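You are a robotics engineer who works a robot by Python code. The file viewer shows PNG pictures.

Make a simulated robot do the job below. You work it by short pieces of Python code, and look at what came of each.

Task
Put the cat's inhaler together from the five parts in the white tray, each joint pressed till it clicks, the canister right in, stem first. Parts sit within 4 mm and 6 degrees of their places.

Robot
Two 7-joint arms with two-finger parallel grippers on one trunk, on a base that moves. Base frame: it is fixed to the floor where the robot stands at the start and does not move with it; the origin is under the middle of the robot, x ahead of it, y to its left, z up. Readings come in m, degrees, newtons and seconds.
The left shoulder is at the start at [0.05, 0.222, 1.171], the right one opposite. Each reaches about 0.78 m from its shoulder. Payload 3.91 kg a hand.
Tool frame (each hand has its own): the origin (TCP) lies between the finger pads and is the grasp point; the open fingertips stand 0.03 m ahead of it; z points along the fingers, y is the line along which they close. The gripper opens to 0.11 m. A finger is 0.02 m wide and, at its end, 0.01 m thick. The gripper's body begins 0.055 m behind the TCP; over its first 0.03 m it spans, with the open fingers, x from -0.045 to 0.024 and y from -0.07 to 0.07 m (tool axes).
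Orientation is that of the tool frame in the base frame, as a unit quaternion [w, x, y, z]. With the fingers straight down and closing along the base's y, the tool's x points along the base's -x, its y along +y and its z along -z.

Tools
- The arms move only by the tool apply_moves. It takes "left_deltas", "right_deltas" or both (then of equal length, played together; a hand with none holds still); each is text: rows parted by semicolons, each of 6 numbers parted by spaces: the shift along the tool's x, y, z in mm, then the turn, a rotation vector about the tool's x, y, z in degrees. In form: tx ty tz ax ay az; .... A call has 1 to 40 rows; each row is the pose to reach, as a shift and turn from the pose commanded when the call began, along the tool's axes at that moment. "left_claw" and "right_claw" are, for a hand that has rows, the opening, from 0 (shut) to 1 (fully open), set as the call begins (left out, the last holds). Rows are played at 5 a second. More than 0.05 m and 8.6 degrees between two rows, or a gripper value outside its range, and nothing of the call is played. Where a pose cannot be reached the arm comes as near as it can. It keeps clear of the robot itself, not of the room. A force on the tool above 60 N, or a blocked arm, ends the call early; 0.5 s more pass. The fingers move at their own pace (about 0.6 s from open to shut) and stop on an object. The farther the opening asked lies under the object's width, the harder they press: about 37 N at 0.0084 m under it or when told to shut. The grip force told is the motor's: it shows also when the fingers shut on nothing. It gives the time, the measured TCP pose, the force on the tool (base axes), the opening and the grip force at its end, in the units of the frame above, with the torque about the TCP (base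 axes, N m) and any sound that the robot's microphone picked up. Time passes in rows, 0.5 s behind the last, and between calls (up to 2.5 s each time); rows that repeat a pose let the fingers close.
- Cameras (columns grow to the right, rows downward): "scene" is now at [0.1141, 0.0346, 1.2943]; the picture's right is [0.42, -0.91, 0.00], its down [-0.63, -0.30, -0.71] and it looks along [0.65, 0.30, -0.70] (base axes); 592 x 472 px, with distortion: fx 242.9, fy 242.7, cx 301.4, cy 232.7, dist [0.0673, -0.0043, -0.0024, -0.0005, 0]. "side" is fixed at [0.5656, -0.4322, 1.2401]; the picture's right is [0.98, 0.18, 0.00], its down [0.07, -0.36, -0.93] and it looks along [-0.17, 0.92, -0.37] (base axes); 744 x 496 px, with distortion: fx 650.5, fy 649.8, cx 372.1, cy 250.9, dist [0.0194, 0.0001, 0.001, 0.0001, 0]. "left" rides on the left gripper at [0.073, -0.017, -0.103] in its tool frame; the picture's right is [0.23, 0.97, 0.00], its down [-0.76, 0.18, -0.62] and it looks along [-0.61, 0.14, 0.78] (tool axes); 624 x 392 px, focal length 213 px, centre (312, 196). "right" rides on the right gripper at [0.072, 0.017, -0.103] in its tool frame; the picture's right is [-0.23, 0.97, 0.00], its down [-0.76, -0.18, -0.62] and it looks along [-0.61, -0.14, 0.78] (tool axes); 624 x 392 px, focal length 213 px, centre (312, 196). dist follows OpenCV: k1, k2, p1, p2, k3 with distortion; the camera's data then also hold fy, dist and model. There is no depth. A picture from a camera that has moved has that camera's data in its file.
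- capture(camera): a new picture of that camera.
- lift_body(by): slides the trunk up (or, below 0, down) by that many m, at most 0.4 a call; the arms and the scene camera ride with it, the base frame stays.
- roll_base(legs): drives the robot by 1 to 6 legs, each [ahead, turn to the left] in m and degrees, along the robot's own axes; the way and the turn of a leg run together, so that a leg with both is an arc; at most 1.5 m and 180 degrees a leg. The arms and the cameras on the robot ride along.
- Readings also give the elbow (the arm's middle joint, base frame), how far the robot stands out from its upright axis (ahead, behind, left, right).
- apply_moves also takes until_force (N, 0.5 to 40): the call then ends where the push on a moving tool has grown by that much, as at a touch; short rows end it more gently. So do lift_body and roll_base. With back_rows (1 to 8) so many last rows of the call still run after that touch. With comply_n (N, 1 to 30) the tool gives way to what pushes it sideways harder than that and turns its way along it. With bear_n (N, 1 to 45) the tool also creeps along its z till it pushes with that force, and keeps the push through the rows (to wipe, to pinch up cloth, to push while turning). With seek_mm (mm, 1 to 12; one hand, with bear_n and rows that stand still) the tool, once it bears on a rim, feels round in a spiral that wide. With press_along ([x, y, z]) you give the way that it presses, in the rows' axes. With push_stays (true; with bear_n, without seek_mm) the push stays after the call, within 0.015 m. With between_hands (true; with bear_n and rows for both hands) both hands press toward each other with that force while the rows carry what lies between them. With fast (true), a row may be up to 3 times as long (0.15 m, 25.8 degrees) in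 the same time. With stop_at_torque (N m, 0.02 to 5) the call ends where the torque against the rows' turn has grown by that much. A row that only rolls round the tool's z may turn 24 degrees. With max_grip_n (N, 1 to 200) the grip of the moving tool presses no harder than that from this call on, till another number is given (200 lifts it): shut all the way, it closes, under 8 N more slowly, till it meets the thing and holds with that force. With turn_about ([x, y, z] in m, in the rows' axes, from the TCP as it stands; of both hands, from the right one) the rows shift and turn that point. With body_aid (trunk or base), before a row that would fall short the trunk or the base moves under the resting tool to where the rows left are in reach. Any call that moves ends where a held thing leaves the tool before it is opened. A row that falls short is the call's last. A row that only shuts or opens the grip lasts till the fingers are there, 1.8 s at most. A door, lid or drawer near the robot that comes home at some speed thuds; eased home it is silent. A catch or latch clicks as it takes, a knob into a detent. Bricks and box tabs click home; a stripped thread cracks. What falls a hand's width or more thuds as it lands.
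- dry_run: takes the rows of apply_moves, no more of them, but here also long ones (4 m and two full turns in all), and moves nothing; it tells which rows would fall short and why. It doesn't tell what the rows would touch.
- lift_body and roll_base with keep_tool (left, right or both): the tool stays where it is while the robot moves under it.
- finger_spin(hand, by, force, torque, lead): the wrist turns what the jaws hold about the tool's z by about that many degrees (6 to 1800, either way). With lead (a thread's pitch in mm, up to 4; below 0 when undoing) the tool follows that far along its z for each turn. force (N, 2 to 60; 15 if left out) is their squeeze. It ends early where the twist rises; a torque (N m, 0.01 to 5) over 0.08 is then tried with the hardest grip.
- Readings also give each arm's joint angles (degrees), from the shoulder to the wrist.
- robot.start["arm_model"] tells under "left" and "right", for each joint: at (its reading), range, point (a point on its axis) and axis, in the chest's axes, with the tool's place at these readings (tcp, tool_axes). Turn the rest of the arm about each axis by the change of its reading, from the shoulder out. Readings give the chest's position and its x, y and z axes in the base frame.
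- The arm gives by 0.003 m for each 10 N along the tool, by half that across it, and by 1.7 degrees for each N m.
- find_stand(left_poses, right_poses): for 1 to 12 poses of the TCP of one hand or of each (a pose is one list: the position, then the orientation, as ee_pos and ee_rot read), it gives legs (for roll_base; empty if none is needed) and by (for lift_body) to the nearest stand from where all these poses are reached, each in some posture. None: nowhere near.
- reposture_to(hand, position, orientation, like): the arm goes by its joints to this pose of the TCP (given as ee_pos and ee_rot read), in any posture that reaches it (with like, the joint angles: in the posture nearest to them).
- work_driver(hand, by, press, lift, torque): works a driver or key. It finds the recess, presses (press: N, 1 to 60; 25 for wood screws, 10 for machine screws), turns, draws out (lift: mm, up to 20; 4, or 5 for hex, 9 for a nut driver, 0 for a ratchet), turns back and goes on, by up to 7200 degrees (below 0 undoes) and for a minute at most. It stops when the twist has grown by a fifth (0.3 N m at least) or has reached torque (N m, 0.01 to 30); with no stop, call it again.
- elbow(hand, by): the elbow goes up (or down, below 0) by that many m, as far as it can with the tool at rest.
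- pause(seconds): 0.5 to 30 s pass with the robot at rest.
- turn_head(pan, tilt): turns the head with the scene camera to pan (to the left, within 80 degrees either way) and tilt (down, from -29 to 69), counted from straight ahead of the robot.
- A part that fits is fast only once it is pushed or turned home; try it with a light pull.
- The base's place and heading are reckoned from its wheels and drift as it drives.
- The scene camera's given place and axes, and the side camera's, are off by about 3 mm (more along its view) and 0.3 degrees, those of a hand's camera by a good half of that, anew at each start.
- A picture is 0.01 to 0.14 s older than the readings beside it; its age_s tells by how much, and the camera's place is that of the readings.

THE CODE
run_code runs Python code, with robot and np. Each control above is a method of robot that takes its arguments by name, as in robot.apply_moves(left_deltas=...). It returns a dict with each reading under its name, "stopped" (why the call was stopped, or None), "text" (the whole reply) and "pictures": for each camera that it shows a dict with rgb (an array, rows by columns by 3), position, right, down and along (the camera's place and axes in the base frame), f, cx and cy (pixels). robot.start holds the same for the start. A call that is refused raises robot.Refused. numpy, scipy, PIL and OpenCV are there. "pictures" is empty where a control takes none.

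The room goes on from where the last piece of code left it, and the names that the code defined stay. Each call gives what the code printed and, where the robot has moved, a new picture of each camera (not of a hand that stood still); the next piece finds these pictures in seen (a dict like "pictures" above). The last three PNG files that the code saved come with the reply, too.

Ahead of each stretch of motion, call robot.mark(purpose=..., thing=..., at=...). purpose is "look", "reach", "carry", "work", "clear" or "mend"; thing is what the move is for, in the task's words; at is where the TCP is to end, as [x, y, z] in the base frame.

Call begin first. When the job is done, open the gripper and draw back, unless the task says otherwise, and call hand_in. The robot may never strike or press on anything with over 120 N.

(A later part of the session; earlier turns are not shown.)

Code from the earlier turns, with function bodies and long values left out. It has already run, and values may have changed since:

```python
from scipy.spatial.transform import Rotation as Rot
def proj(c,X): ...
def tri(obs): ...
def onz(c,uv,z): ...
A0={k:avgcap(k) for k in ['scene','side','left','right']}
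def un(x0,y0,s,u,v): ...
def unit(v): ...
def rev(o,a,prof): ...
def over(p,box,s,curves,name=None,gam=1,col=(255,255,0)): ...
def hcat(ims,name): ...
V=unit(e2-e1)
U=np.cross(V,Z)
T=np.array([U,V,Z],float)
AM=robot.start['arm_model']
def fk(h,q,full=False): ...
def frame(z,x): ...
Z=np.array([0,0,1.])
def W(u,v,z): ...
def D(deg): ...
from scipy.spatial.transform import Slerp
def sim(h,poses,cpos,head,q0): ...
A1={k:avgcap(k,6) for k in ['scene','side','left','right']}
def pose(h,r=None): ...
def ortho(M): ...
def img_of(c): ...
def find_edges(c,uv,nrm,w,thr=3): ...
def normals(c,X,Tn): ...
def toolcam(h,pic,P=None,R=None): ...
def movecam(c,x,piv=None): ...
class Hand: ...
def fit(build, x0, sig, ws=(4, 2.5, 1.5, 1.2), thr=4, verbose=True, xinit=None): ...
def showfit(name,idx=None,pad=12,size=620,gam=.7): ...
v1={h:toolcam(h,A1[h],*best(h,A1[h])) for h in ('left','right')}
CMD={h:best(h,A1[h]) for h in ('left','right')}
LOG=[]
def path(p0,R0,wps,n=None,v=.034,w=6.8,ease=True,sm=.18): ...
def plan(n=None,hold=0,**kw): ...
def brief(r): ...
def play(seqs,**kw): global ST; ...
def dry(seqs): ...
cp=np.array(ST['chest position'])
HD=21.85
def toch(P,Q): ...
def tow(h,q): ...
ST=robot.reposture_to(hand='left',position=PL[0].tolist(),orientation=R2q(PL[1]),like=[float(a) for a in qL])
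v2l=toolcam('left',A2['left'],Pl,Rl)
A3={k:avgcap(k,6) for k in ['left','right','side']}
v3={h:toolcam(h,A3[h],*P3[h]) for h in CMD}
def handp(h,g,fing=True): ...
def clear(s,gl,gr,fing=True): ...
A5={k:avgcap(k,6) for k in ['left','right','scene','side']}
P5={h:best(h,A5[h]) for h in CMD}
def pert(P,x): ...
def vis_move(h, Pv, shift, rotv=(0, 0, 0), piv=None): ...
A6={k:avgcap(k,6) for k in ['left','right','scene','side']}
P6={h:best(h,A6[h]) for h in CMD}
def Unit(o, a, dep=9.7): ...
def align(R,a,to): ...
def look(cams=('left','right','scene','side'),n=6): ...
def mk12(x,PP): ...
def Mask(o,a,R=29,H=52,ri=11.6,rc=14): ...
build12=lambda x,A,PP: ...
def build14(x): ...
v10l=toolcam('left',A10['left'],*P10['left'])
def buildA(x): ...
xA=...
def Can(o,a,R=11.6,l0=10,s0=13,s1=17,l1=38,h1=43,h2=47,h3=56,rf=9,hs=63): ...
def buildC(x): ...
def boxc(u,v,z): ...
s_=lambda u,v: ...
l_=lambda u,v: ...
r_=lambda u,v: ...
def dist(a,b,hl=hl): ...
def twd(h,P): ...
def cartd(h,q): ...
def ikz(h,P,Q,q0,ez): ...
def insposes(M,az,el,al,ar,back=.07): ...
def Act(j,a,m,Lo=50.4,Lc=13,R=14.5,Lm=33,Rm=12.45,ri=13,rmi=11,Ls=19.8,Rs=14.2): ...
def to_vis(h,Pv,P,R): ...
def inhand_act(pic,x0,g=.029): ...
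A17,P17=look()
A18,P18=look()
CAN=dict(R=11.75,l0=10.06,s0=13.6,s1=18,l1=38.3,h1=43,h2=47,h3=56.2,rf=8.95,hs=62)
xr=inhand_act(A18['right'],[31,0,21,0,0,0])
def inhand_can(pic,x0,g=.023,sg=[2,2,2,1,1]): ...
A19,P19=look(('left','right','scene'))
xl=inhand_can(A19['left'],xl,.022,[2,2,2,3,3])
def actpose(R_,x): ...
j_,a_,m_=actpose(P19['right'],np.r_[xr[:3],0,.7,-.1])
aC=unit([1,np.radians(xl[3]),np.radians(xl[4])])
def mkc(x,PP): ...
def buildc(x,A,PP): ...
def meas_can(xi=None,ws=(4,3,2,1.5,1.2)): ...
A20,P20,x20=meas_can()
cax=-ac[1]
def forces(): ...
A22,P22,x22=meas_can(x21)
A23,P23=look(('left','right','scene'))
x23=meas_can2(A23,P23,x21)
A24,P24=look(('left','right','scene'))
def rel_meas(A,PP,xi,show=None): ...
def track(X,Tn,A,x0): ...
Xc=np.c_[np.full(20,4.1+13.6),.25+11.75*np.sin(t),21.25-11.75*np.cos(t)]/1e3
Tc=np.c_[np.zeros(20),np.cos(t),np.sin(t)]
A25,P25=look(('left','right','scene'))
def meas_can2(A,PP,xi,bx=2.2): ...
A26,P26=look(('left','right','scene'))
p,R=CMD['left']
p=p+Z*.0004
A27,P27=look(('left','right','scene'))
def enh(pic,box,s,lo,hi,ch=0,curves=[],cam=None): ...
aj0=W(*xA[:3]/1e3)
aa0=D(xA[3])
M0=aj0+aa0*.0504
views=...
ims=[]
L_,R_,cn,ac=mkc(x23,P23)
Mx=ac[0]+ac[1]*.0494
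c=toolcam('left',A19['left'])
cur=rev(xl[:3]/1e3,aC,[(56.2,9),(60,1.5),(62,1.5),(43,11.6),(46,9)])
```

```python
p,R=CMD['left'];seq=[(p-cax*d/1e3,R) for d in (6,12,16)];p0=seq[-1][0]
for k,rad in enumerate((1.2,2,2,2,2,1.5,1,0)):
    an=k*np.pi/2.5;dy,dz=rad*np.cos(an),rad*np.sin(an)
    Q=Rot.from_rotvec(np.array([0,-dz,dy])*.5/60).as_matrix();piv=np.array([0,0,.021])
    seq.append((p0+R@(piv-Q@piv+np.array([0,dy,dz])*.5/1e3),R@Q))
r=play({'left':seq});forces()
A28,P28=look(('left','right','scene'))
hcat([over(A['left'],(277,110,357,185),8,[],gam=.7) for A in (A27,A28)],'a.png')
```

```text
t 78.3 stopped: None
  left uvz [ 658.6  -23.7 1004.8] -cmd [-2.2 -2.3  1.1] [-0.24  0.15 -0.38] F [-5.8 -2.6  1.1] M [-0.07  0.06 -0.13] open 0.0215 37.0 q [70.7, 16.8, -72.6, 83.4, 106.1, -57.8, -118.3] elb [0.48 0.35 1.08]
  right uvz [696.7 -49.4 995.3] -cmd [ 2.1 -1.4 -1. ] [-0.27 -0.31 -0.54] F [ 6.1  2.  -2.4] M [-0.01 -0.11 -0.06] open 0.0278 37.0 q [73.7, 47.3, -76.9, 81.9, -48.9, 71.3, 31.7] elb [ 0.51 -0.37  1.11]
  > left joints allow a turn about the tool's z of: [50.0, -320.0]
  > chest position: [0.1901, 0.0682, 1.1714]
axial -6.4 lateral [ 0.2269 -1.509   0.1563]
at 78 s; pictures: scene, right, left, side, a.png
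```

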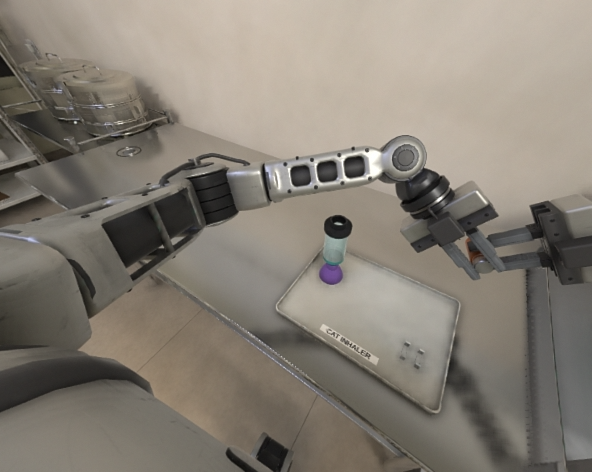

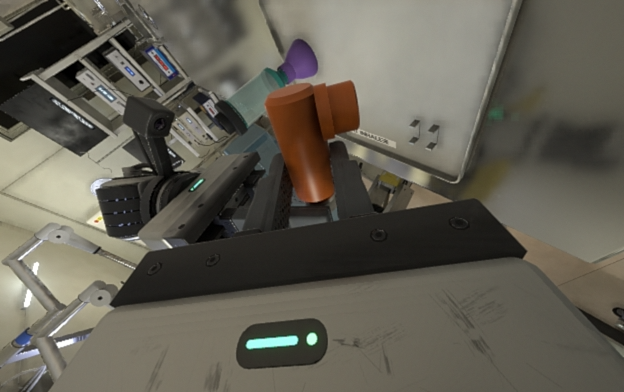

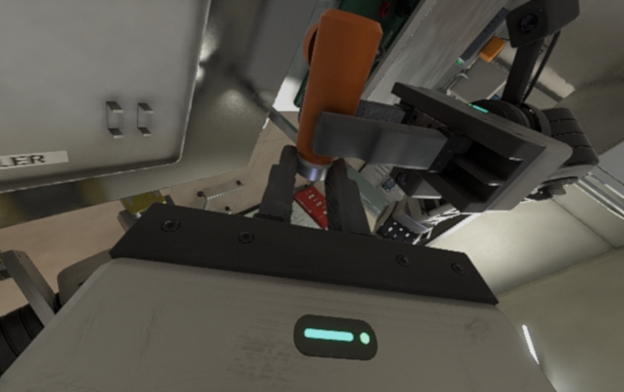

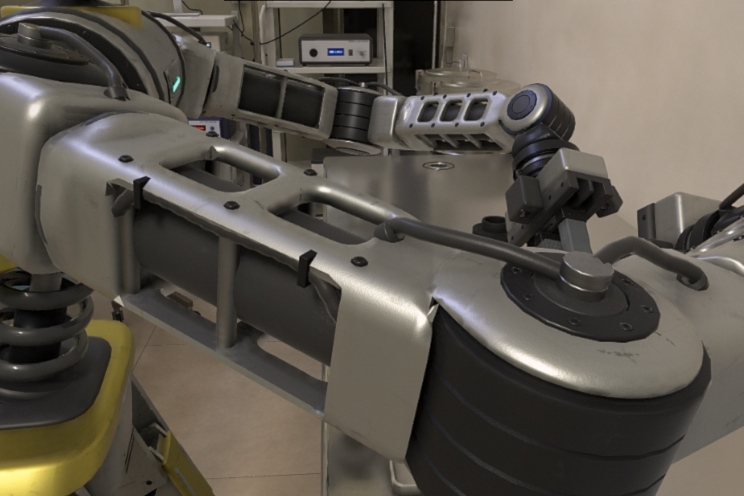

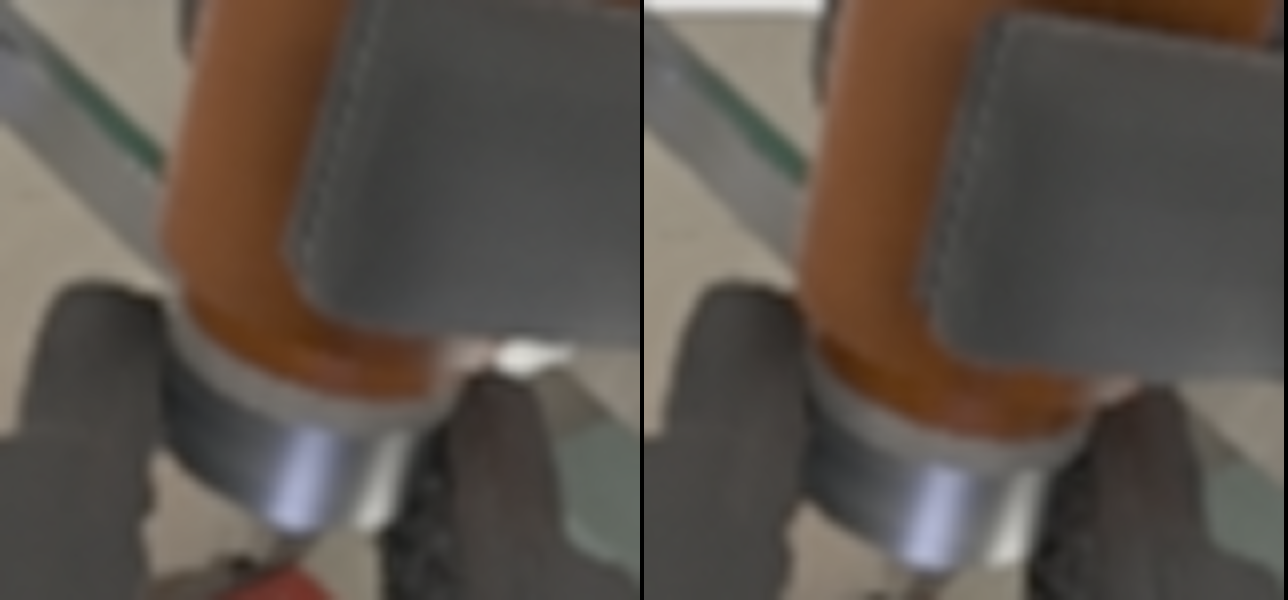

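```python
def track(X,Tn,A,x0):
    c=toolcam('left',A['left']);x=x0
    for w in (2.5,1.5,1.2):
        uv,n=normals(c,X+[x/1e3,0,0],Tn);e,ok,b=find_edges(c,uv,n,w,2)
        if not ok.any(): return np.nan
        g=((proj(c,X+[x/1e3+1e-3,0,0])-uv)*n).sum(1);x+=np.median((((e-uv)*n).sum(1)/g)[ok])
    return x
ct=toolcam('left',A23['left'])
# upper edge of the right finger, as seen in A23, at the finger's height
Xu=np.array([onz(ct,un(285,0,4,u-464,v),-.002) for u,v in zip(np.linspace(640,745,12),np.linspace(392,409,12))]);Tu=np.tile(unit(Xu[-1]-Xu[0]),(12,1))
for nm,A,f0,c0_ in (('7.6N',A22,.6,.3),('18.7N',A23,0,0),('22.8N',A24,-2,-1.7),('out',A25,4.5,-2),('13.2N',A26,-1.8,-2),('27.8N',A27,-4.2,-3.5),('6.4N',A28,-7,-7.3)):
    f_,c_,c2=track(Xu,Tu,A,f0),track(Xc,Tc,A,c0_),track(Xc-[.0035,0,0],Tc,A,c0_);print(nm,'finger %.2f can %.2f %.2f diff %.2f'%(f_,c_,c2,f_-(c_+c2)/2),A['left']['age_s'])
hcat([over(A['right'],(275,160,355,225),6,[],gam=.7) for A in (A22,A27,A28)],'b.png')
```

```text
7.6N finger 0.62 can 0.19 0.45 diff 0.30 0.114
18.7N finger 0.06 can -0.08 0.20 diff -0.00 0.111
22.8N finger -1.47 can -1.77 -1.50 diff 0.17 0.109
out finger 3.56 can -2.12 -1.91 diff 5.58 0.124
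13.2N finger -1.36 can -2.11 -1.90 diff 0.65 0.121
27.8N finger -3.22 can -3.55 -3.23 diff 0.17 0.118
6.4N finger -6.02 can -7.26 -6.94 diff 1.08 0.113
at 78 s; pictures: b.png
```

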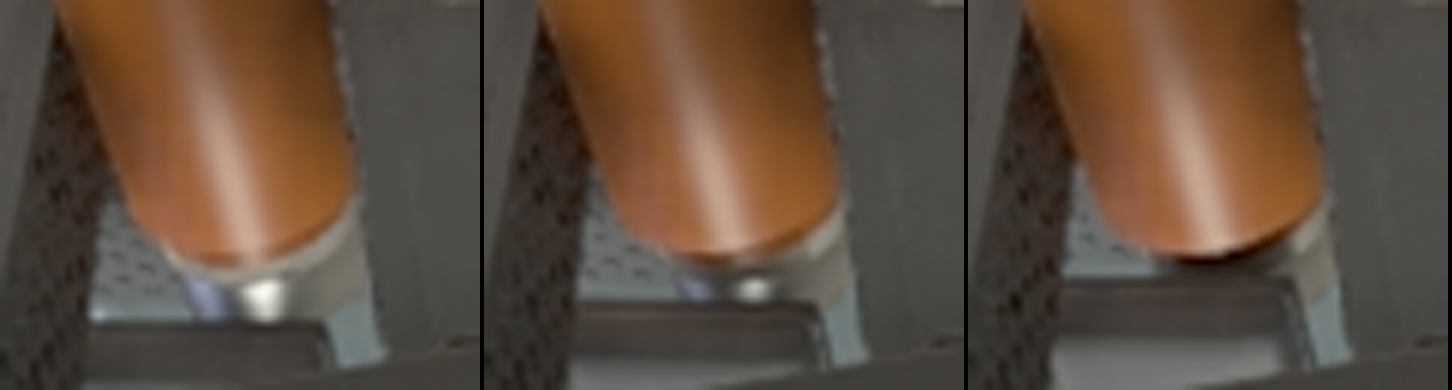

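```python
p,R=CMD['left'];t=(p-cax*.0035,R);t2=(t[0]-cax*.012-R[:,2]*.045,R)
robot.mark(purpose="clear",thing="canister, now right in the actuator",at=t2[0].tolist())
r=play({'left':[t]});forces()
s=plan(left=[t2],n=4);s['left']=[CMD['left']]*2+s['left']
r=play(s,left_claw=.04/.11)
A29,P29=look(('left','right','scene'))
def build29(x,A=A29,PP=P29,g=.04):
    L_=pert(PP['left'],x[0:6]);R_=PP['right'];ac=actpose(R_,x[6:12]);Mx=ac[0]+ac[1]*x[16]/1e3
    can=Can(Mx+ac[1]*x[15]/1e3,-ac[1],**CAN);can.circles=can.circles[:3];can.sil=[(1,10)]
    ps=[can]+Act(*ac,Lo=x[16],ri=12.6);ps[1].circles=ps[1].circles[:1];oc=[Hand(*L_,g),Hand(*R_,.028)]
    return [(toolcam('left',A['left'],*L_),ps,oc),(toolcam('right',A['right'],*R_),ps,oc),(movecam(A['scene'],np.r_[x[12:15],0,0,0]),ps,oc)]
x29=fit(build29,np.r_[2,1.5,0,0,0,0,x20[11:17],3.3,-2.7,2.4,17,49.35],[2]*3+[.25]*3+[1,.5,1,2,2,.5]+[2]*3+[2,.1],ws=(3,2,1.5,1.2));showfit('a.png')
```

```text
t 78.8 stopped: None
  left uvz [ 658.3  -22.7 1005.7] -cmd [ 0.8 -0.9  1.1] [-0.27  0.01 -0.15] F [-1.3 -1.1 -0.1] M [-0.11  0.02 -0.05] open 0.0215 36.0 q [70.7, 17.3, -72.7, 84.4, 105.5, -57.3, -117.4] elb [0.49 0.35 1.08]
  right uvz [694.9 -47.5 996.7] -cmd [0.4 0.6 0.4] [-0.17 -0.2  -0.23] F [ 1.4  1.6 -0.4] M [ 0.01 -0.05 -0.02] open 0.0278 37.2 q [73.7, 47.3, -76.9, 82.1, -48.8, 71.5, 31.7] elb [ 0.51 -0.37  1.12]
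  > left joints allow a turn about the tool's z of: [50.0, -320.0]
  > chest position: [0.19, 0.0682, 1.1714]
axial -1.5 lateral [ 0.0865 -1.1757 -0.2274]
t 80.7 stopped: None
  left uvz [ 647.2   10.4 1033.1] -cmd [-0.  -2.4 -1.4] [-0.24  0.    0.1 ] F [ 0.7  0.4 -0.5] M [-0.01  0.01 -0.01] open 0.0394 0.1 q [72.7, 23.6, -70.9, 90.3, 108.4, -59.7, -116.0] elb [0.47 0.38 1.09]
  right uvz [694.6 -47.7 996.7] -cmd [-0.   0.4  0.4] [-0.26 -0.09 -0.16] F [ 0.5  0.4 -0.2] M [0.03 0.01 0.  ] open 0.0278 36.8 q [73.6, 47.3, -76.9, 82.1, -48.8, 71.5, 31.6] elb [ 0.51 -0.37  1.12]
  > left joints allow a turn about the tool's z of: [60.0, -320.0]
  > chest position: [0.1902, 0.0681, 1.1717]
x [ 1.97 -0.03 -2.42 -0.02 -0.16 -0.22 32.11 -0.13 18.75 -0.34  0.1  -0.78  3.43 -1.93  2.62 17.51 49.35] 
sd [0.35 0.69 0.35 0.25 0.19 0.23 0.11 0.06 0.26 0.61 0.21 0.14 1.34 0.21 1.13 0.28 0.1 ] n [145, 170, 167] rms 0.51
at 81 s; pictures: scene, left, side, a.png
```

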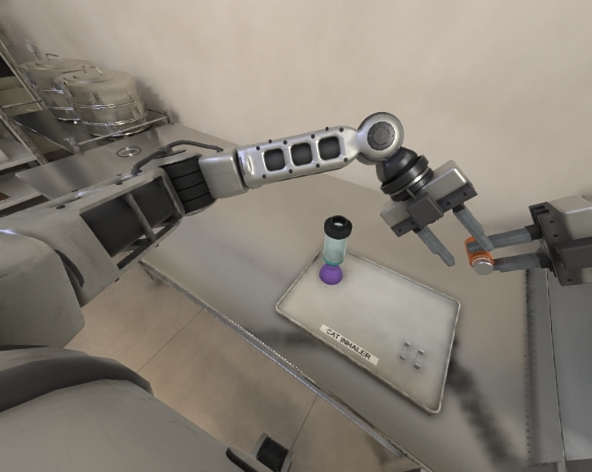

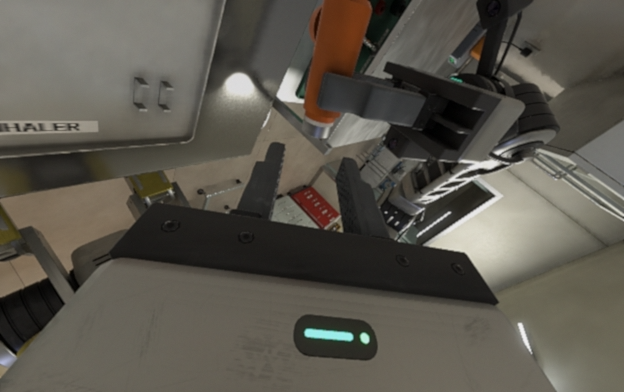

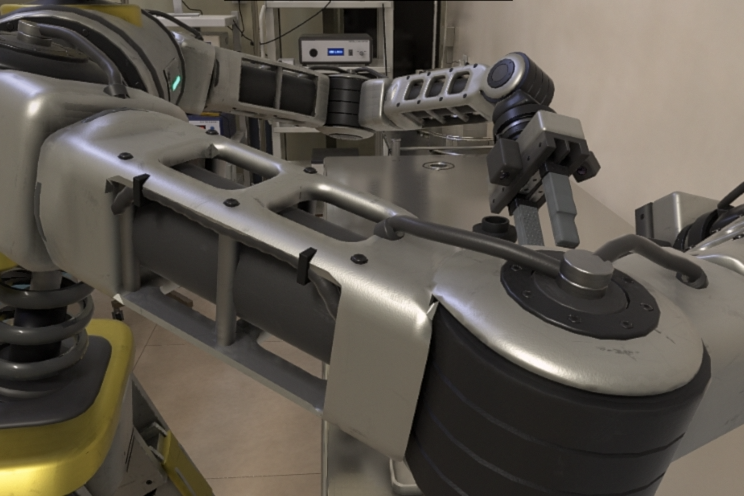

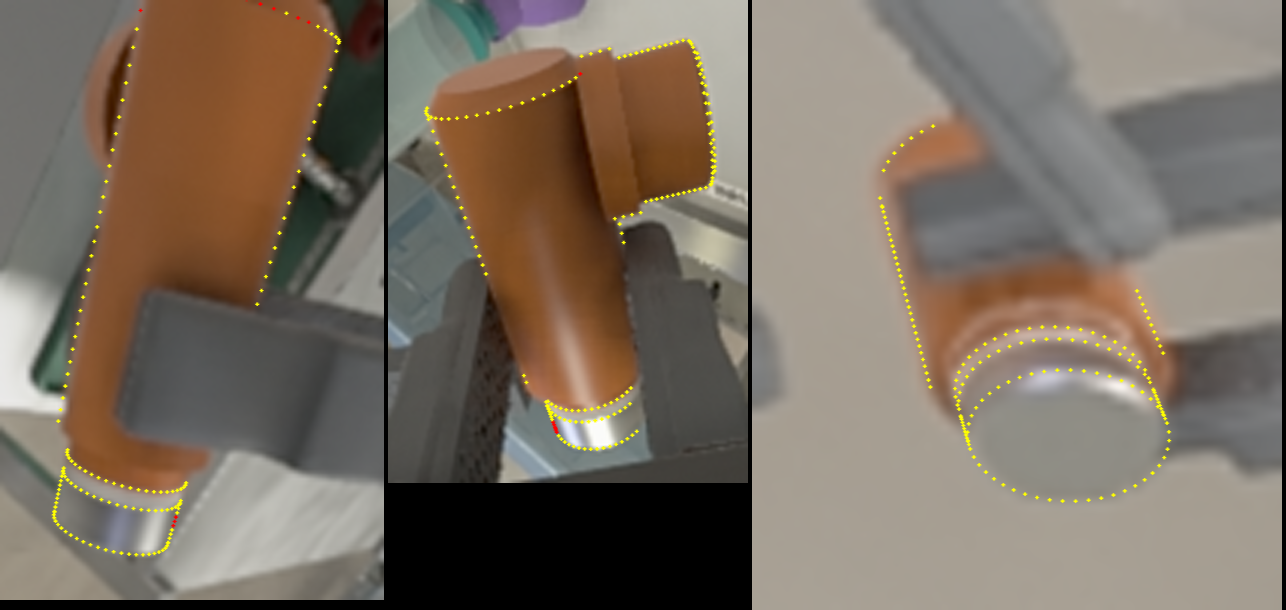

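```python
def Tower(foot,a=-Z):
    a=unit(a);o=foot-a*.1529;return Unit(o,a)+[Mask(foot,-a)]
c17=toolcam('left',A17['left'],*P17['left']);c29=toolcam('right',A29['right'],*P29['right']);ac29=Act(*actpose(P29['right'],x29[6:12]))
def bt(x):
    ps=Tower(W(*x[:3]/1e3),-(Z+U*np.radians(x[3])+V*np.radians(x[4])))
    return [(c17,ps,[Hand(*P17['left'],.043)]),(movecam(c29,np.r_[x[5:8],0,0,0]),ps,[Hand(*P29['right'],.028)]+ac29),(movecam(A29['scene'],np.r_[x[8:11],0,0,0]),ps,[])]
xt=fit(bt,[651,200,801.8,0,0,0,0,0,3,-2.5,2],[3,3,1,.5,.5,1.2,1.2,1.2,2,2,2],ws=(3,2,1.5,1.2));showfit('a.png',size=450)
upT=unit(Z+U*np.radians(xt[3])+V*np.radians(xt[4]));TW=W(*xt[:3]/1e3);TOP=TW+upT*.1772;print(T@TOP)
xR=np.r_[32.2,-.25,18.7,0,.4,-.5];QR=Rot.from_rotvec(np.radians(xR[3:])).as_matrix();mR=QR[:,1];tipR=xR[:3]/1e3+mR*.033
RRm=align(frame(D(112),D(22)),mR,-Z);PRm=TOP+Z*.007-RRm@tipR
zl=D(-45)*np.cos(.6)-Z*np.sin(.6);RLw=frame(zl,D(45));PLw=TOP+D(45)*.01-zl*.115
hl=handp('left',.04)
sr=path(*CMD['right'],[(PRm+Z*.03-V*.01,RRm),(PRm,RRm)],n=20);sl=path(*CMD['left'],[(W(.595,.14,1.06),ortho(RLw+CMD['left'][1])),(PLw,RLw)],n=16)
s={'right':[CMD['right']]*2+sr+[sr[-1]],'left':sl+[sl[-1]]*7}
print(clear(s,.04,.028));print([int(1e3*twd('left',a)) for a in sl],[int(1e3*twd('right',a)) for a in sr]);print([round(np.degrees(np.arcsin(-R[2,0]))) for p,R in sr]);print([np.round(T@(p+R@tipR-TOP)*1e3) for p,R in sr[-7:]]);dry(s)
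sim('right',[('m',PRm,RRm)],cp,HD,ST['right_joint angles']);sim('left',[('w',PLw,RLw)],cp,HD,ST['left_joint angles'])
```

```text
x [650.67 199.18 803.5   -0.03   0.01   2.53   0.83  -1.1    3.02  -1.51   1.03] 
sd [0.16 0.17 0.34 0.07 0.07 0.32 0.41 0.39 0.7  0.5  0.94] n [213, 271, 254] rms 0.52
[0.6506 0.1992 0.9807]
[27, 35, 48, 58, 65, 68, 70, 73, 76, 78, 80, 84, 89, 92, 89, 79, 65, 52, 44, 40, 38, 38, 38]
[65, 61, 55, 49, 49, 52, 58, 52, 44, 37, 34, 35, 42, 53, 59, 61] [182, 175, 165, 151, 138, 125, 113, 102, 90, 77, 63, 50, 41, 37, 39, 36, 27, 17, 11, 9]
[15, 15, 14, 13, 13, 12, 11, 10, 9, 8, 7, 6, 4, 3, 2, 1, 1, 1, 1, 0]
[array([ 10., -46.,  26.]), array([  6., -30.,  30.]), array([  2., -16.,  32.]), array([ 0., -7., 25.]), array([ 0., -3., 15.]), array([ 0., -1.,  9.]), array([0., 0., 7.])]
every row is in reach
right m [ 55.  19. -65.  77. -37.  55.   5.] err 0.000 elbow [ 0.5301 -0.2405  1.0144]
left w [  62.   82.  -64.  128.   97.  -36. -103.] err 0.000 elbow [0.2385 0.5428 1.1502]
at 81 s; pictures: scene, side, a.png
```

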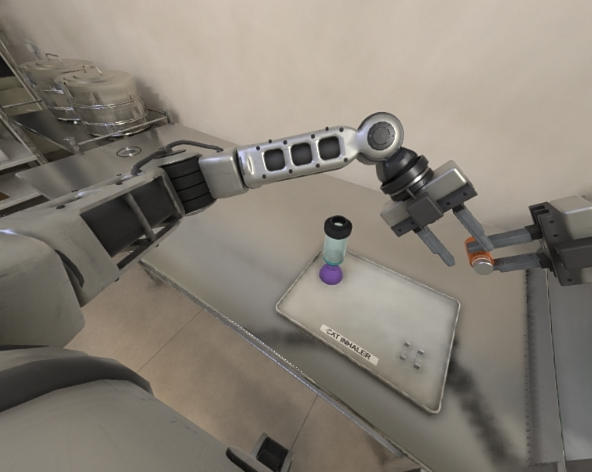

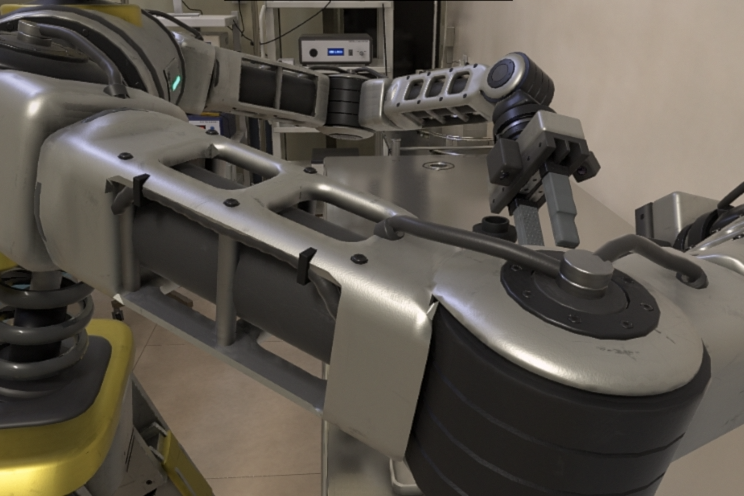

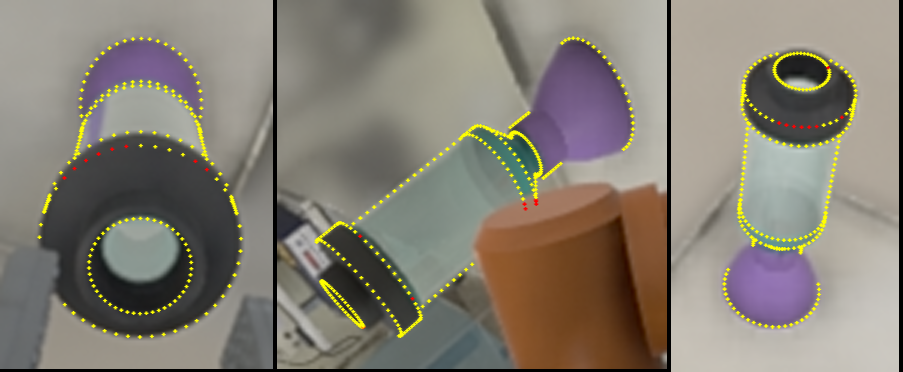

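```python
def follow(h,q,poses,wt=np.ones(7),k0=0,nst=12):
    q=np.array(q,float);p,R=fk(h,q);out=[];rg=np.array(AM[h]['range']);mid=rg.mean(1);hw=(rg[:,1]-rg[:,0])/2
    for P,Q in poses:
        P,Q=toch(P,Q);sl=Slerp([0,1],Rot.from_matrix([R,Q]))
        for t in np.linspace(0,1,nst+1)[1:]:
            for it in range(2):
                pp,RR,pts,axs=fk(h,q,True);e=np.r_[p+(P-p)*t-pp,.3*Rot.from_matrix(sl(t).as_matrix()@RR.T).as_rotvec()]
                J=np.vstack([np.cross(axs,pp-pts).T,.3*axs.T]);Wm=np.diag(wt);Ji=Wm@J.T@np.linalg.inv(J@Wm@J.T+1e-6*np.eye(6))
                q=q+np.degrees(Ji@e+(np.eye(7)-Ji@J)@(-k0*(q-mid)/hw)*(it==0))
            out.append(q.copy())
        p,R=P,Q
    return out
for a,b in zip(LOG[:-1],LOG[1:]):
    qa,qb=np.array(a[1]['right_joint angles']),np.array(b[1]['right_joint angles'])
    if np.abs(qa-qb).max()>15:
        q=follow('right',qa,[b[0]['right']])[-1];print('real',qb,tow('right',qb)[2],T@b[1]['right_elbow'],'model',np.round(q),tow('right',q)[2])
for th in (112,100,90,75,60):
    Rm_=align(frame(D(th),D(th-90)),mR,-Z);Pm_=TOP-Z*.012-Rm_@tipR;qs=follow('right',ST['right_joint angles'],[(Pm_,Rm_)],nst=24)
    print(th,np.round(qs[-1]),tow('right',qs[-1])[2],'cart',min(cartd('right',q) for q in qs))
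print('cart corner',T@tri([(A0['scene'],(456,231)),(v1['right'],(129,60))])[0],tri([(A0['scene'],(456,231)),(v1['right'],(129,60))])[1])
```

```text
real [ 50.   56.2 -64.5 116.4 -25.1  32.2 -87.7] [ 0.4547 -0.4104  1.0614] [ 0.4545 -0.4093  1.0578] model [ 49.  55. -63. 116. -27.  33. -86.] [ 0.4549 -0.4076  1.0565]
real [ 88.7  49.4 -82.2 103.6 -63.   74.7 -51.9] [ 0.5157 -0.3777  1.1688] [ 0.5152 -0.3768  1.1665] model [ 89.  49. -83. 103. -62.  75. -53.] [ 0.5165 -0.3767  1.1694]
real [  88.7   21.1 -107.9   89.2  -91.4   71.8  128.7] [ 0.574  -0.245   1.1582] [ 0.5718 -0.2452  1.1589] model [  85.   22. -103.   89.  -94.   75.  128.] [ 0.5721 -0.2498  1.1426]
real [ 73.9  47.4 -77.   82.4 -49.   71.4  32.2] [ 0.5146 -0.3706  1.1153] [ 0.5138 -0.3719  1.1143] model [ 75.  47. -79.  82. -47.  71.  31.] [ 0.516  -0.3696  1.1178]
112 [ 54.  18. -65.  75. -37.  56.   2.] [ 0.5257 -0.2373  1.0068] cart 0.05178089628054383
100 [ 49.  23. -65.  88. -43.  37.   7.] [ 0.5104 -0.2616  0.9932] cart 0.03914487219581464
90 [ 47.  25. -67.  96. -51.  21.  15.] [ 0.5026 -0.2736  0.9883] cart 0.035127822308214596
75 [  71.   26. -101.  105.  -61.  -21.   42.] [ 0.5526 -0.2724  1.0772] cart 0.09715695809367887
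60 [  35.  -85.   66.  109.   20.  -81. -207.] [0.273  0.1019 1.1382] cart 0.12258325400485032
cart corner [ 0.5389 -0.1983  0.91  ] [array([-25.5,   7.6]), array([-39.6,   7.1])]
at 81 s; pictures: none, as the robot has not moved
```

```python
robot.mark(purpose="carry",thing="actuator's mouthpiece into the back piece (elbow up to clear the cart)",at=(PRm-Z*.018).tolist())
ST=robot.elbow(hand='right',by=0.08);brief(ST)
qs=follow('right',ST['right_joint angles'],[(PRm+Z*.03,RRm),(PRm-Z*.02,RRm)],nst=20)
print(np.round(qs[-1]),tow('right',qs[-1])[2],'cart',min(cartd('right',q) for q in qs))
if min(cartd('right',q) for q in qs)>.09 and ST['stopped'] is None:
    r=play(s)
    A30,P30=look()
```

```text
t 82.1 stopped: None
  left uvz [ 647.4    9.9 1033.2] -cmd [ 0.1 -2.9 -1.3] [-0.36  0.05 -0.05] F [0.7 0.3 0.4] M [-0.01 -0.01 -0.01] open 0.0394 0.1 q [73.4, 23.9, -71.9, 90.4, 109.3, -59.0, -116.2] elb [0.47 0.38 1.1 ]
  right uvz [694.8 -47.8 996.8] -cmd [0.3 0.2 0.5] [-0.27 -0.19 -0.21] F [ 0.6 -0.4 -0.7] M [ 0.01 -0.01 -0.04] open 0.0278 36.7 q [99.0, 45.2, -116.4, 82.1, -21.7, 61.0, 15.4] elb [ 0.52 -0.36  1.2 ]
  > chest position: [0.1901, 0.0682, 1.1716]
[ 70.  21. -92.  75.  -5.  50. -17.] [ 0.5568 -0.2473  1.0722] cart 0.10692961797603795
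t 86.7 stopped: None
  left uvz [ 590.3  275.4 1045. ] -cmd [-0.3  2.  -0.6] [ 0.27 -0.14  0.06] F [ 0.2 -0.6 -0.1] M [-0.05 -0.03 -0.01] open 0.0394 0.1 q [64.3, 81.9, -66.5, 127.8, 96.2, -35.7, -102.8] elb [0.24 0.55 1.15]
  right uvz [ 629.   172.  1020.6] -cmd [ 1.3  2.2 -0.1] [-0.48 -0.27 -0.31] F [-0.5 -0.3  0.1] M [ 0.02 -0.    0.01] open 0.0278 36.8 q [71.8, 22.2, -90.8, 77.2, -5.6, 48.3, -14.0] elb [ 0.56 -0.25  1.08]
  > left joints allow a turn about the tool's z of: [70.0, -270.0]
  > right joints allow a turn about the tool's z of: [220.0, -190.0]
  > chest position: [0.1897, 0.0676, 1.1712]
at 87 s; pictures: scene, right, left, side
```

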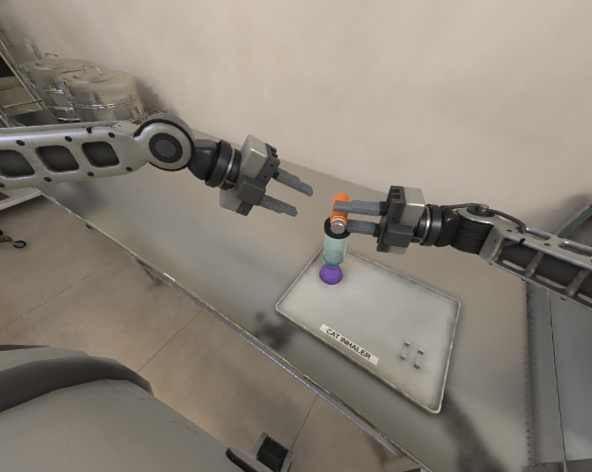

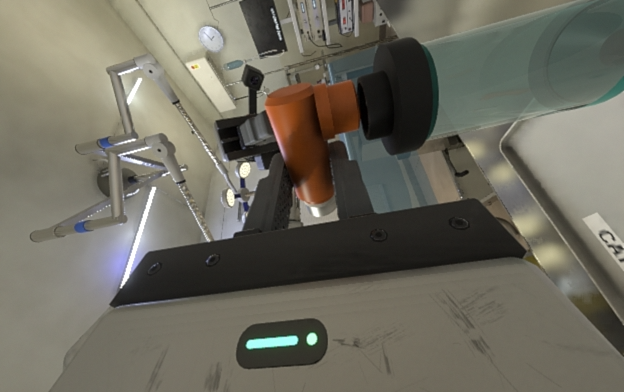

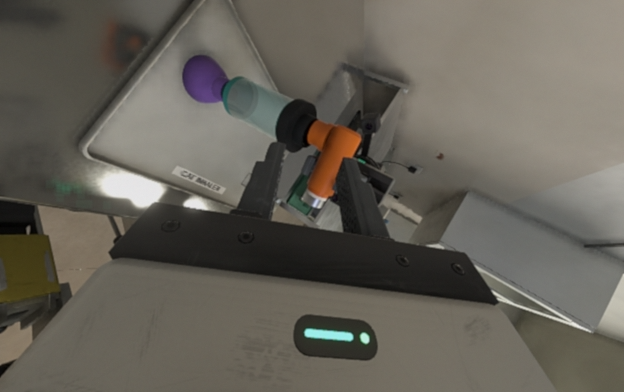

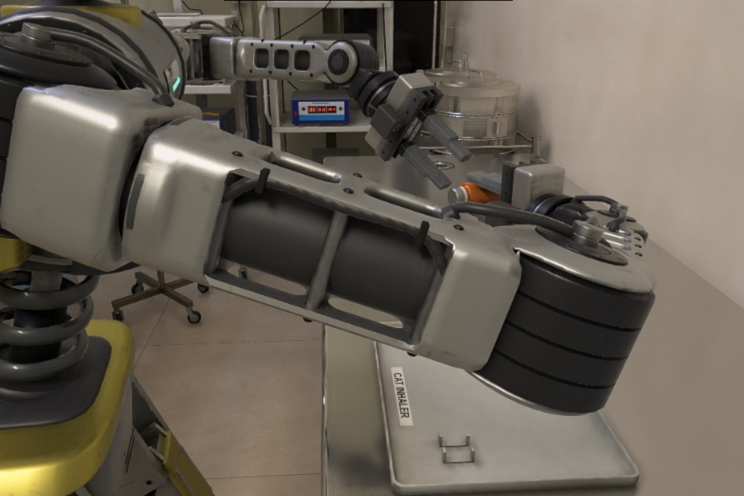

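```python
def mkf(x,PP):
    L_=pert(PP['left'],x[0:6]);R_=PP['right'];ac=actpose(R_,x[6:12]);up=unit(Z+U*np.radians(x[19])+V*np.radians(x[20]));return L_,R_,ac,W(*x[16:19]/1e3),up
def buildf(x,A,PP,g=.04):
    L_,R_,ac,top,up=mkf(x,PP);Mx=ac[0]+ac[1]*.04935
    can=Can(Mx+ac[1]*x[15]/1e3,-ac[1],**CAN);can.circles=can.circles[:3];can.sil=[(1,10)]
    ps=[can]+Act(*ac,Lo=49.35,ri=12.6);ps[1].circles=ps[1].circles[:1];tw=Tower(top-up*.1772,-up);tw[0].circles=[(0,27.6),(13,27.6),(24.3,16.5)];tw[0].sil=[0,3]
    ps+=tw;oc=[Hand(*L_,g),Hand(*R_,.028)]
    return [(toolcam('left',A['left'],*L_),ps,oc),(toolcam('right',A['right'],*R_),ps,oc),(movecam(A['scene'],np.r_[x[12:15],0,0,0]),ps,oc)]
def meas_f(A,PP,xi=None,g=.04,st=.4):
    x=fit(lambda x:buildf(x,A,PP,g),np.r_[0,0,0,0,0,0,xR,3.3,-2.3,2,17.5,650.6,199.2,980,0,0],[2]*3+[.25]*3+[.5,.3,.5,1,1,.5]+[2]*3+[2]+[3,3,3,st,st],ws=(4,3,2,1.5,1.2),thr=3,xinit=xi)
    L_,R_,ac,top,up=mkf(x,PP);tip=ac[0]+ac[2]*.033
    print('tip - top',T@(tip-top)*1e3,'in R',R_[1].T@(tip-top)*1e3,'tilt',np.degrees(R_[1].T@np.cross(ac[2],-up)),'protrusion %.1f'%x[15]);return x
x30=meas_f(A30,P30);showfit('a.png',[0],size=1100,gam=.6);showfit('b.png',[1],size=1500,gam=.6)
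```

```text
x [ -0.82   2.61   2.13   0.35   0.23   0.14  31.84   0.16  19.85   0.5    0.36  -0.25   0.87  -0.29   1.44  18.74 647.45 200.2  982.82   0.12  -0.22] 
sd [0.4  0.55 0.23 0.12 0.08 0.23 0.1  0.07 0.2  0.51 0.2  0.12 0.57 0.42 0.67 0.18 0.11 0.14 0.08 0.08 0.08] n [408, 336, 362] rms 0.52
tip - top [3.0137 1.6533 3.4951] in R [ 3.3866 -3.5227  0.3911] tilt [ 0.256  -0.     -0.1258] protrusion 18.7
at 87 s; pictures: a.png, b.png
```

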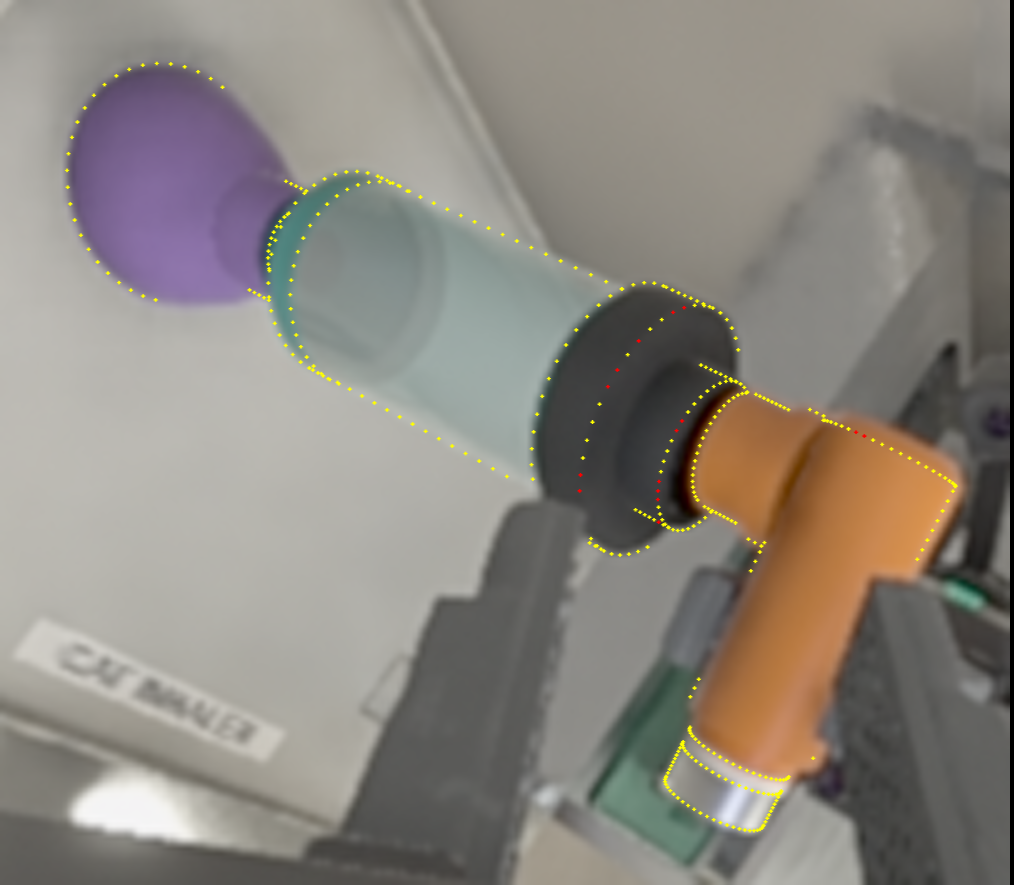

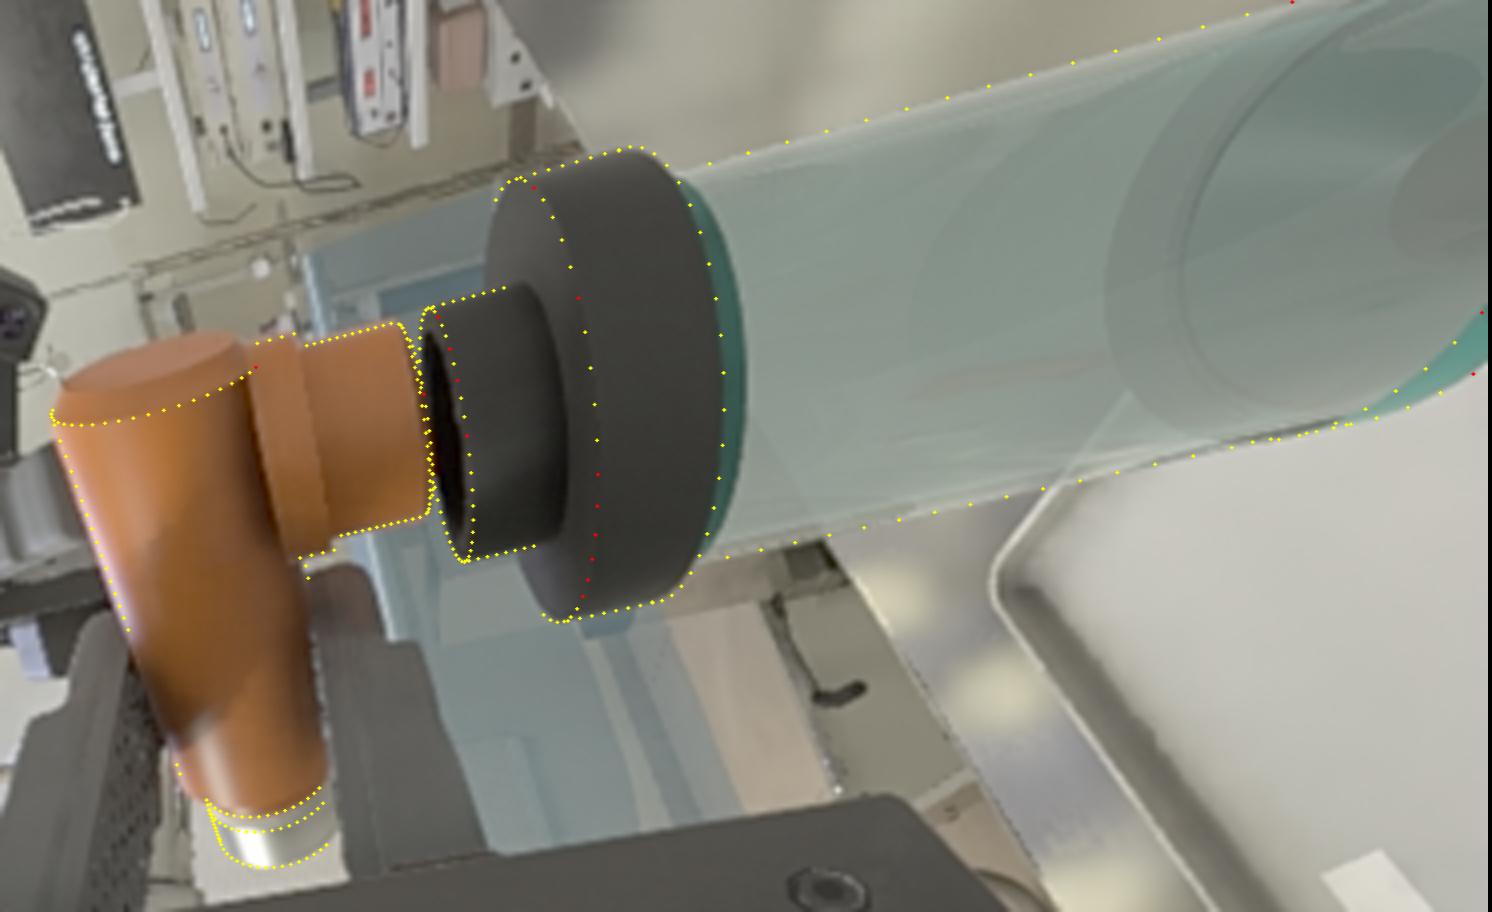

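```python
L_,R_,ac,top,up=mkf(x30,P30);tip=ac[0]+ac[2]*.033
t=vis_move('right',R_,top+Z*.0018-tip)
r=play(plan(right=[t],n=3,ease=False))
A31,P31=look(('left','right','scene'));x31=meas_f(A31,P31,x30)
hcat([over(A31['right'],(315,60,415,160),7,[],gam=.6),over(A31['left'],(280,100,350,170),10,[],gam=.6)],'a.png')
```

```text
t 87.5 stopped: None
  left uvz [ 590.2  275.3 1045. ] -cmd [-0.3  1.9 -0.6] [ 0.27 -0.14  0.06] F [-0.4  0.6  0.1] M [0.03 0.02 0.02] open 0.0394 0.1 q [64.3, 81.9, -66.5, 127.8, 96.2, -35.7, -102.8] elb [0.24 0.55 1.15]
  right uvz [ 623.9  168.  1019. ] -cmd [-0.8 -0.1 -0. ] [-0.49 -0.11 -0.31] F [-0.7  1.   0. ] M [ 0.   -0.02  0.  ] open 0.0278 37.2 q [71.5, 22.8, -90.8, 78.3, -5.7, 47.7, -14.2] elb [ 0.56 -0.25  1.08]
  > right joints allow a turn about the tool's z of: [220.0, -190.0]
  > chest position: [0.1897, 0.0676, 1.1712]
x [ -1.59   1.12   1.97   0.26   0.3    0.05  31.76  -0.3   19.6   -0.12   0.5   -0.7    0.04  -2.19   2.19  18.57 646.46 198.55 983.05   0.23  -0.22] 
sd [0.4  0.55 0.24 0.12 0.08 0.22 0.1  0.06 0.19 0.51 0.21 0.12 0.58 0.43 0.69 0.18 0.11 0.14 0.08 0.08 0.07] n [411, 334, 361] rms 0.52
tip - top [ 0.5697 -0.1538  2.2681] in R [ 0.4532 -2.269  -0.3727] tilt [ 0.9056 -0.0104  0.342 ] protrusion 18.6
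at 88 s; pictures: scene, right, side, a.png
```

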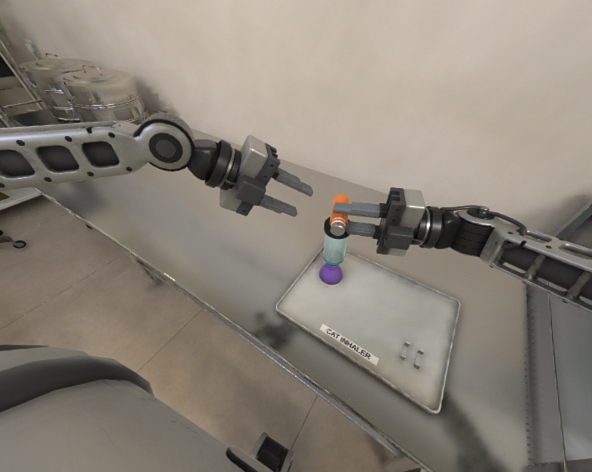

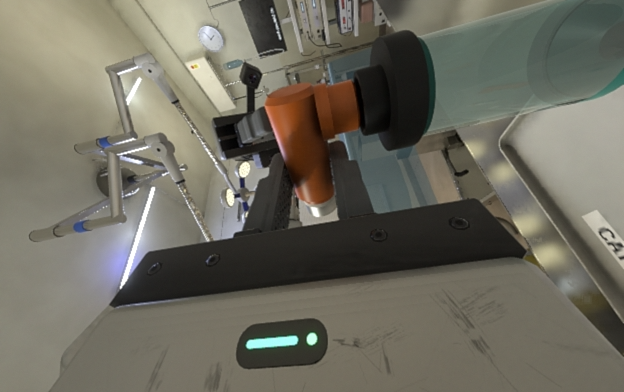

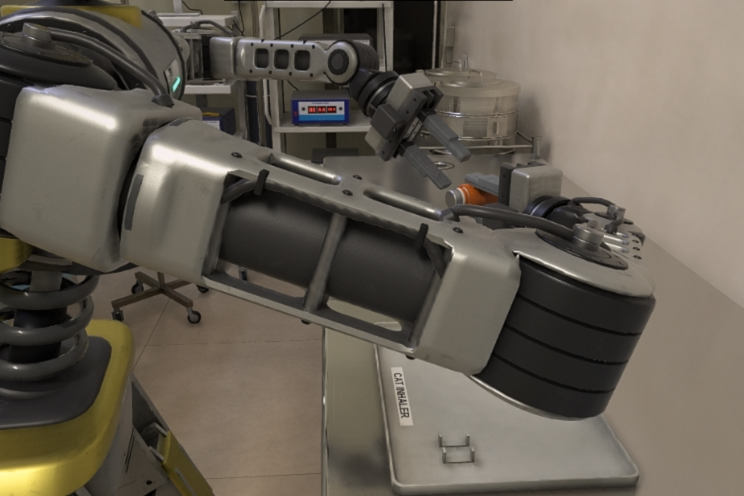

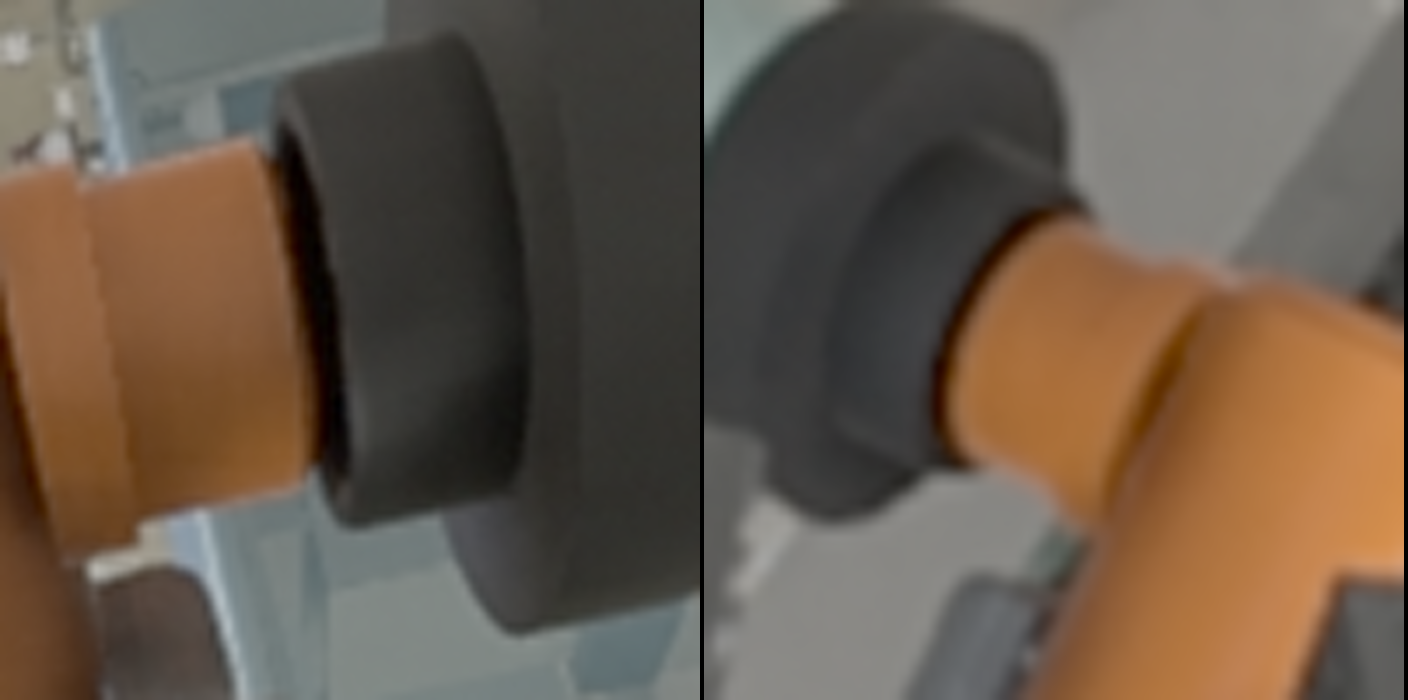

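```python
L_,R_,ac,top,up=mkf(x31,P31);tip=ac[0]+ac[2]*.033;sh=top-tip;gap=-sh[2];sh[2]=0
t0=vis_move('right',R_,.7*sh,.5*np.degrees(np.cross(ac[2],-up)),tip)
robot.mark(purpose="work",thing="press the actuator's mouthpiece into the back piece till it clicks",at=(t0[0]-Z*.014).tolist())
z31=pose('right')[0][2]
r=play({'right':[(t0[0]-Z*k/1e3,t0[1]) for k in (1,2.2,3.5,5,7,9)]},until_force=5)
print('depth',(z31-pose('right')[0][2]-gap)*1e3)
```

```text
t 89.2 stopped: None
  left uvz [ 590.4  275.3 1044.9] -cmd [-0.2  2.  -0.7] [ 0.27 -0.14  0.06] F [-0.  -0.5 -0.1] M [0.   0.02 0.02] open 0.0394 0.1 q [64.2, 81.9, -66.5, 127.8, 96.2, -35.6, -102.8] elb [0.24 0.55 1.15]
  right uvz [ 624.7  168.5 1009.4] -cmd [ 0.2  0.5 -0.6] [-0.37 -0.24 -0.31] F [-0.8 -0.2 -0.3] M [-0.02 -0.01  0.01] open 0.0278 37.0 q [70.9, 22.5, -92.0, 77.5, -4.0, 48.2, -16.5] elb [ 0.56 -0.25  1.08]
  > right joints allow a turn about the tool's z of: [220.0, -190.0]
  > chest position: [0.1897, 0.0676, 1.1715]
depth 7.331877039325363
at 89 s; pictures: scene, right, side
```

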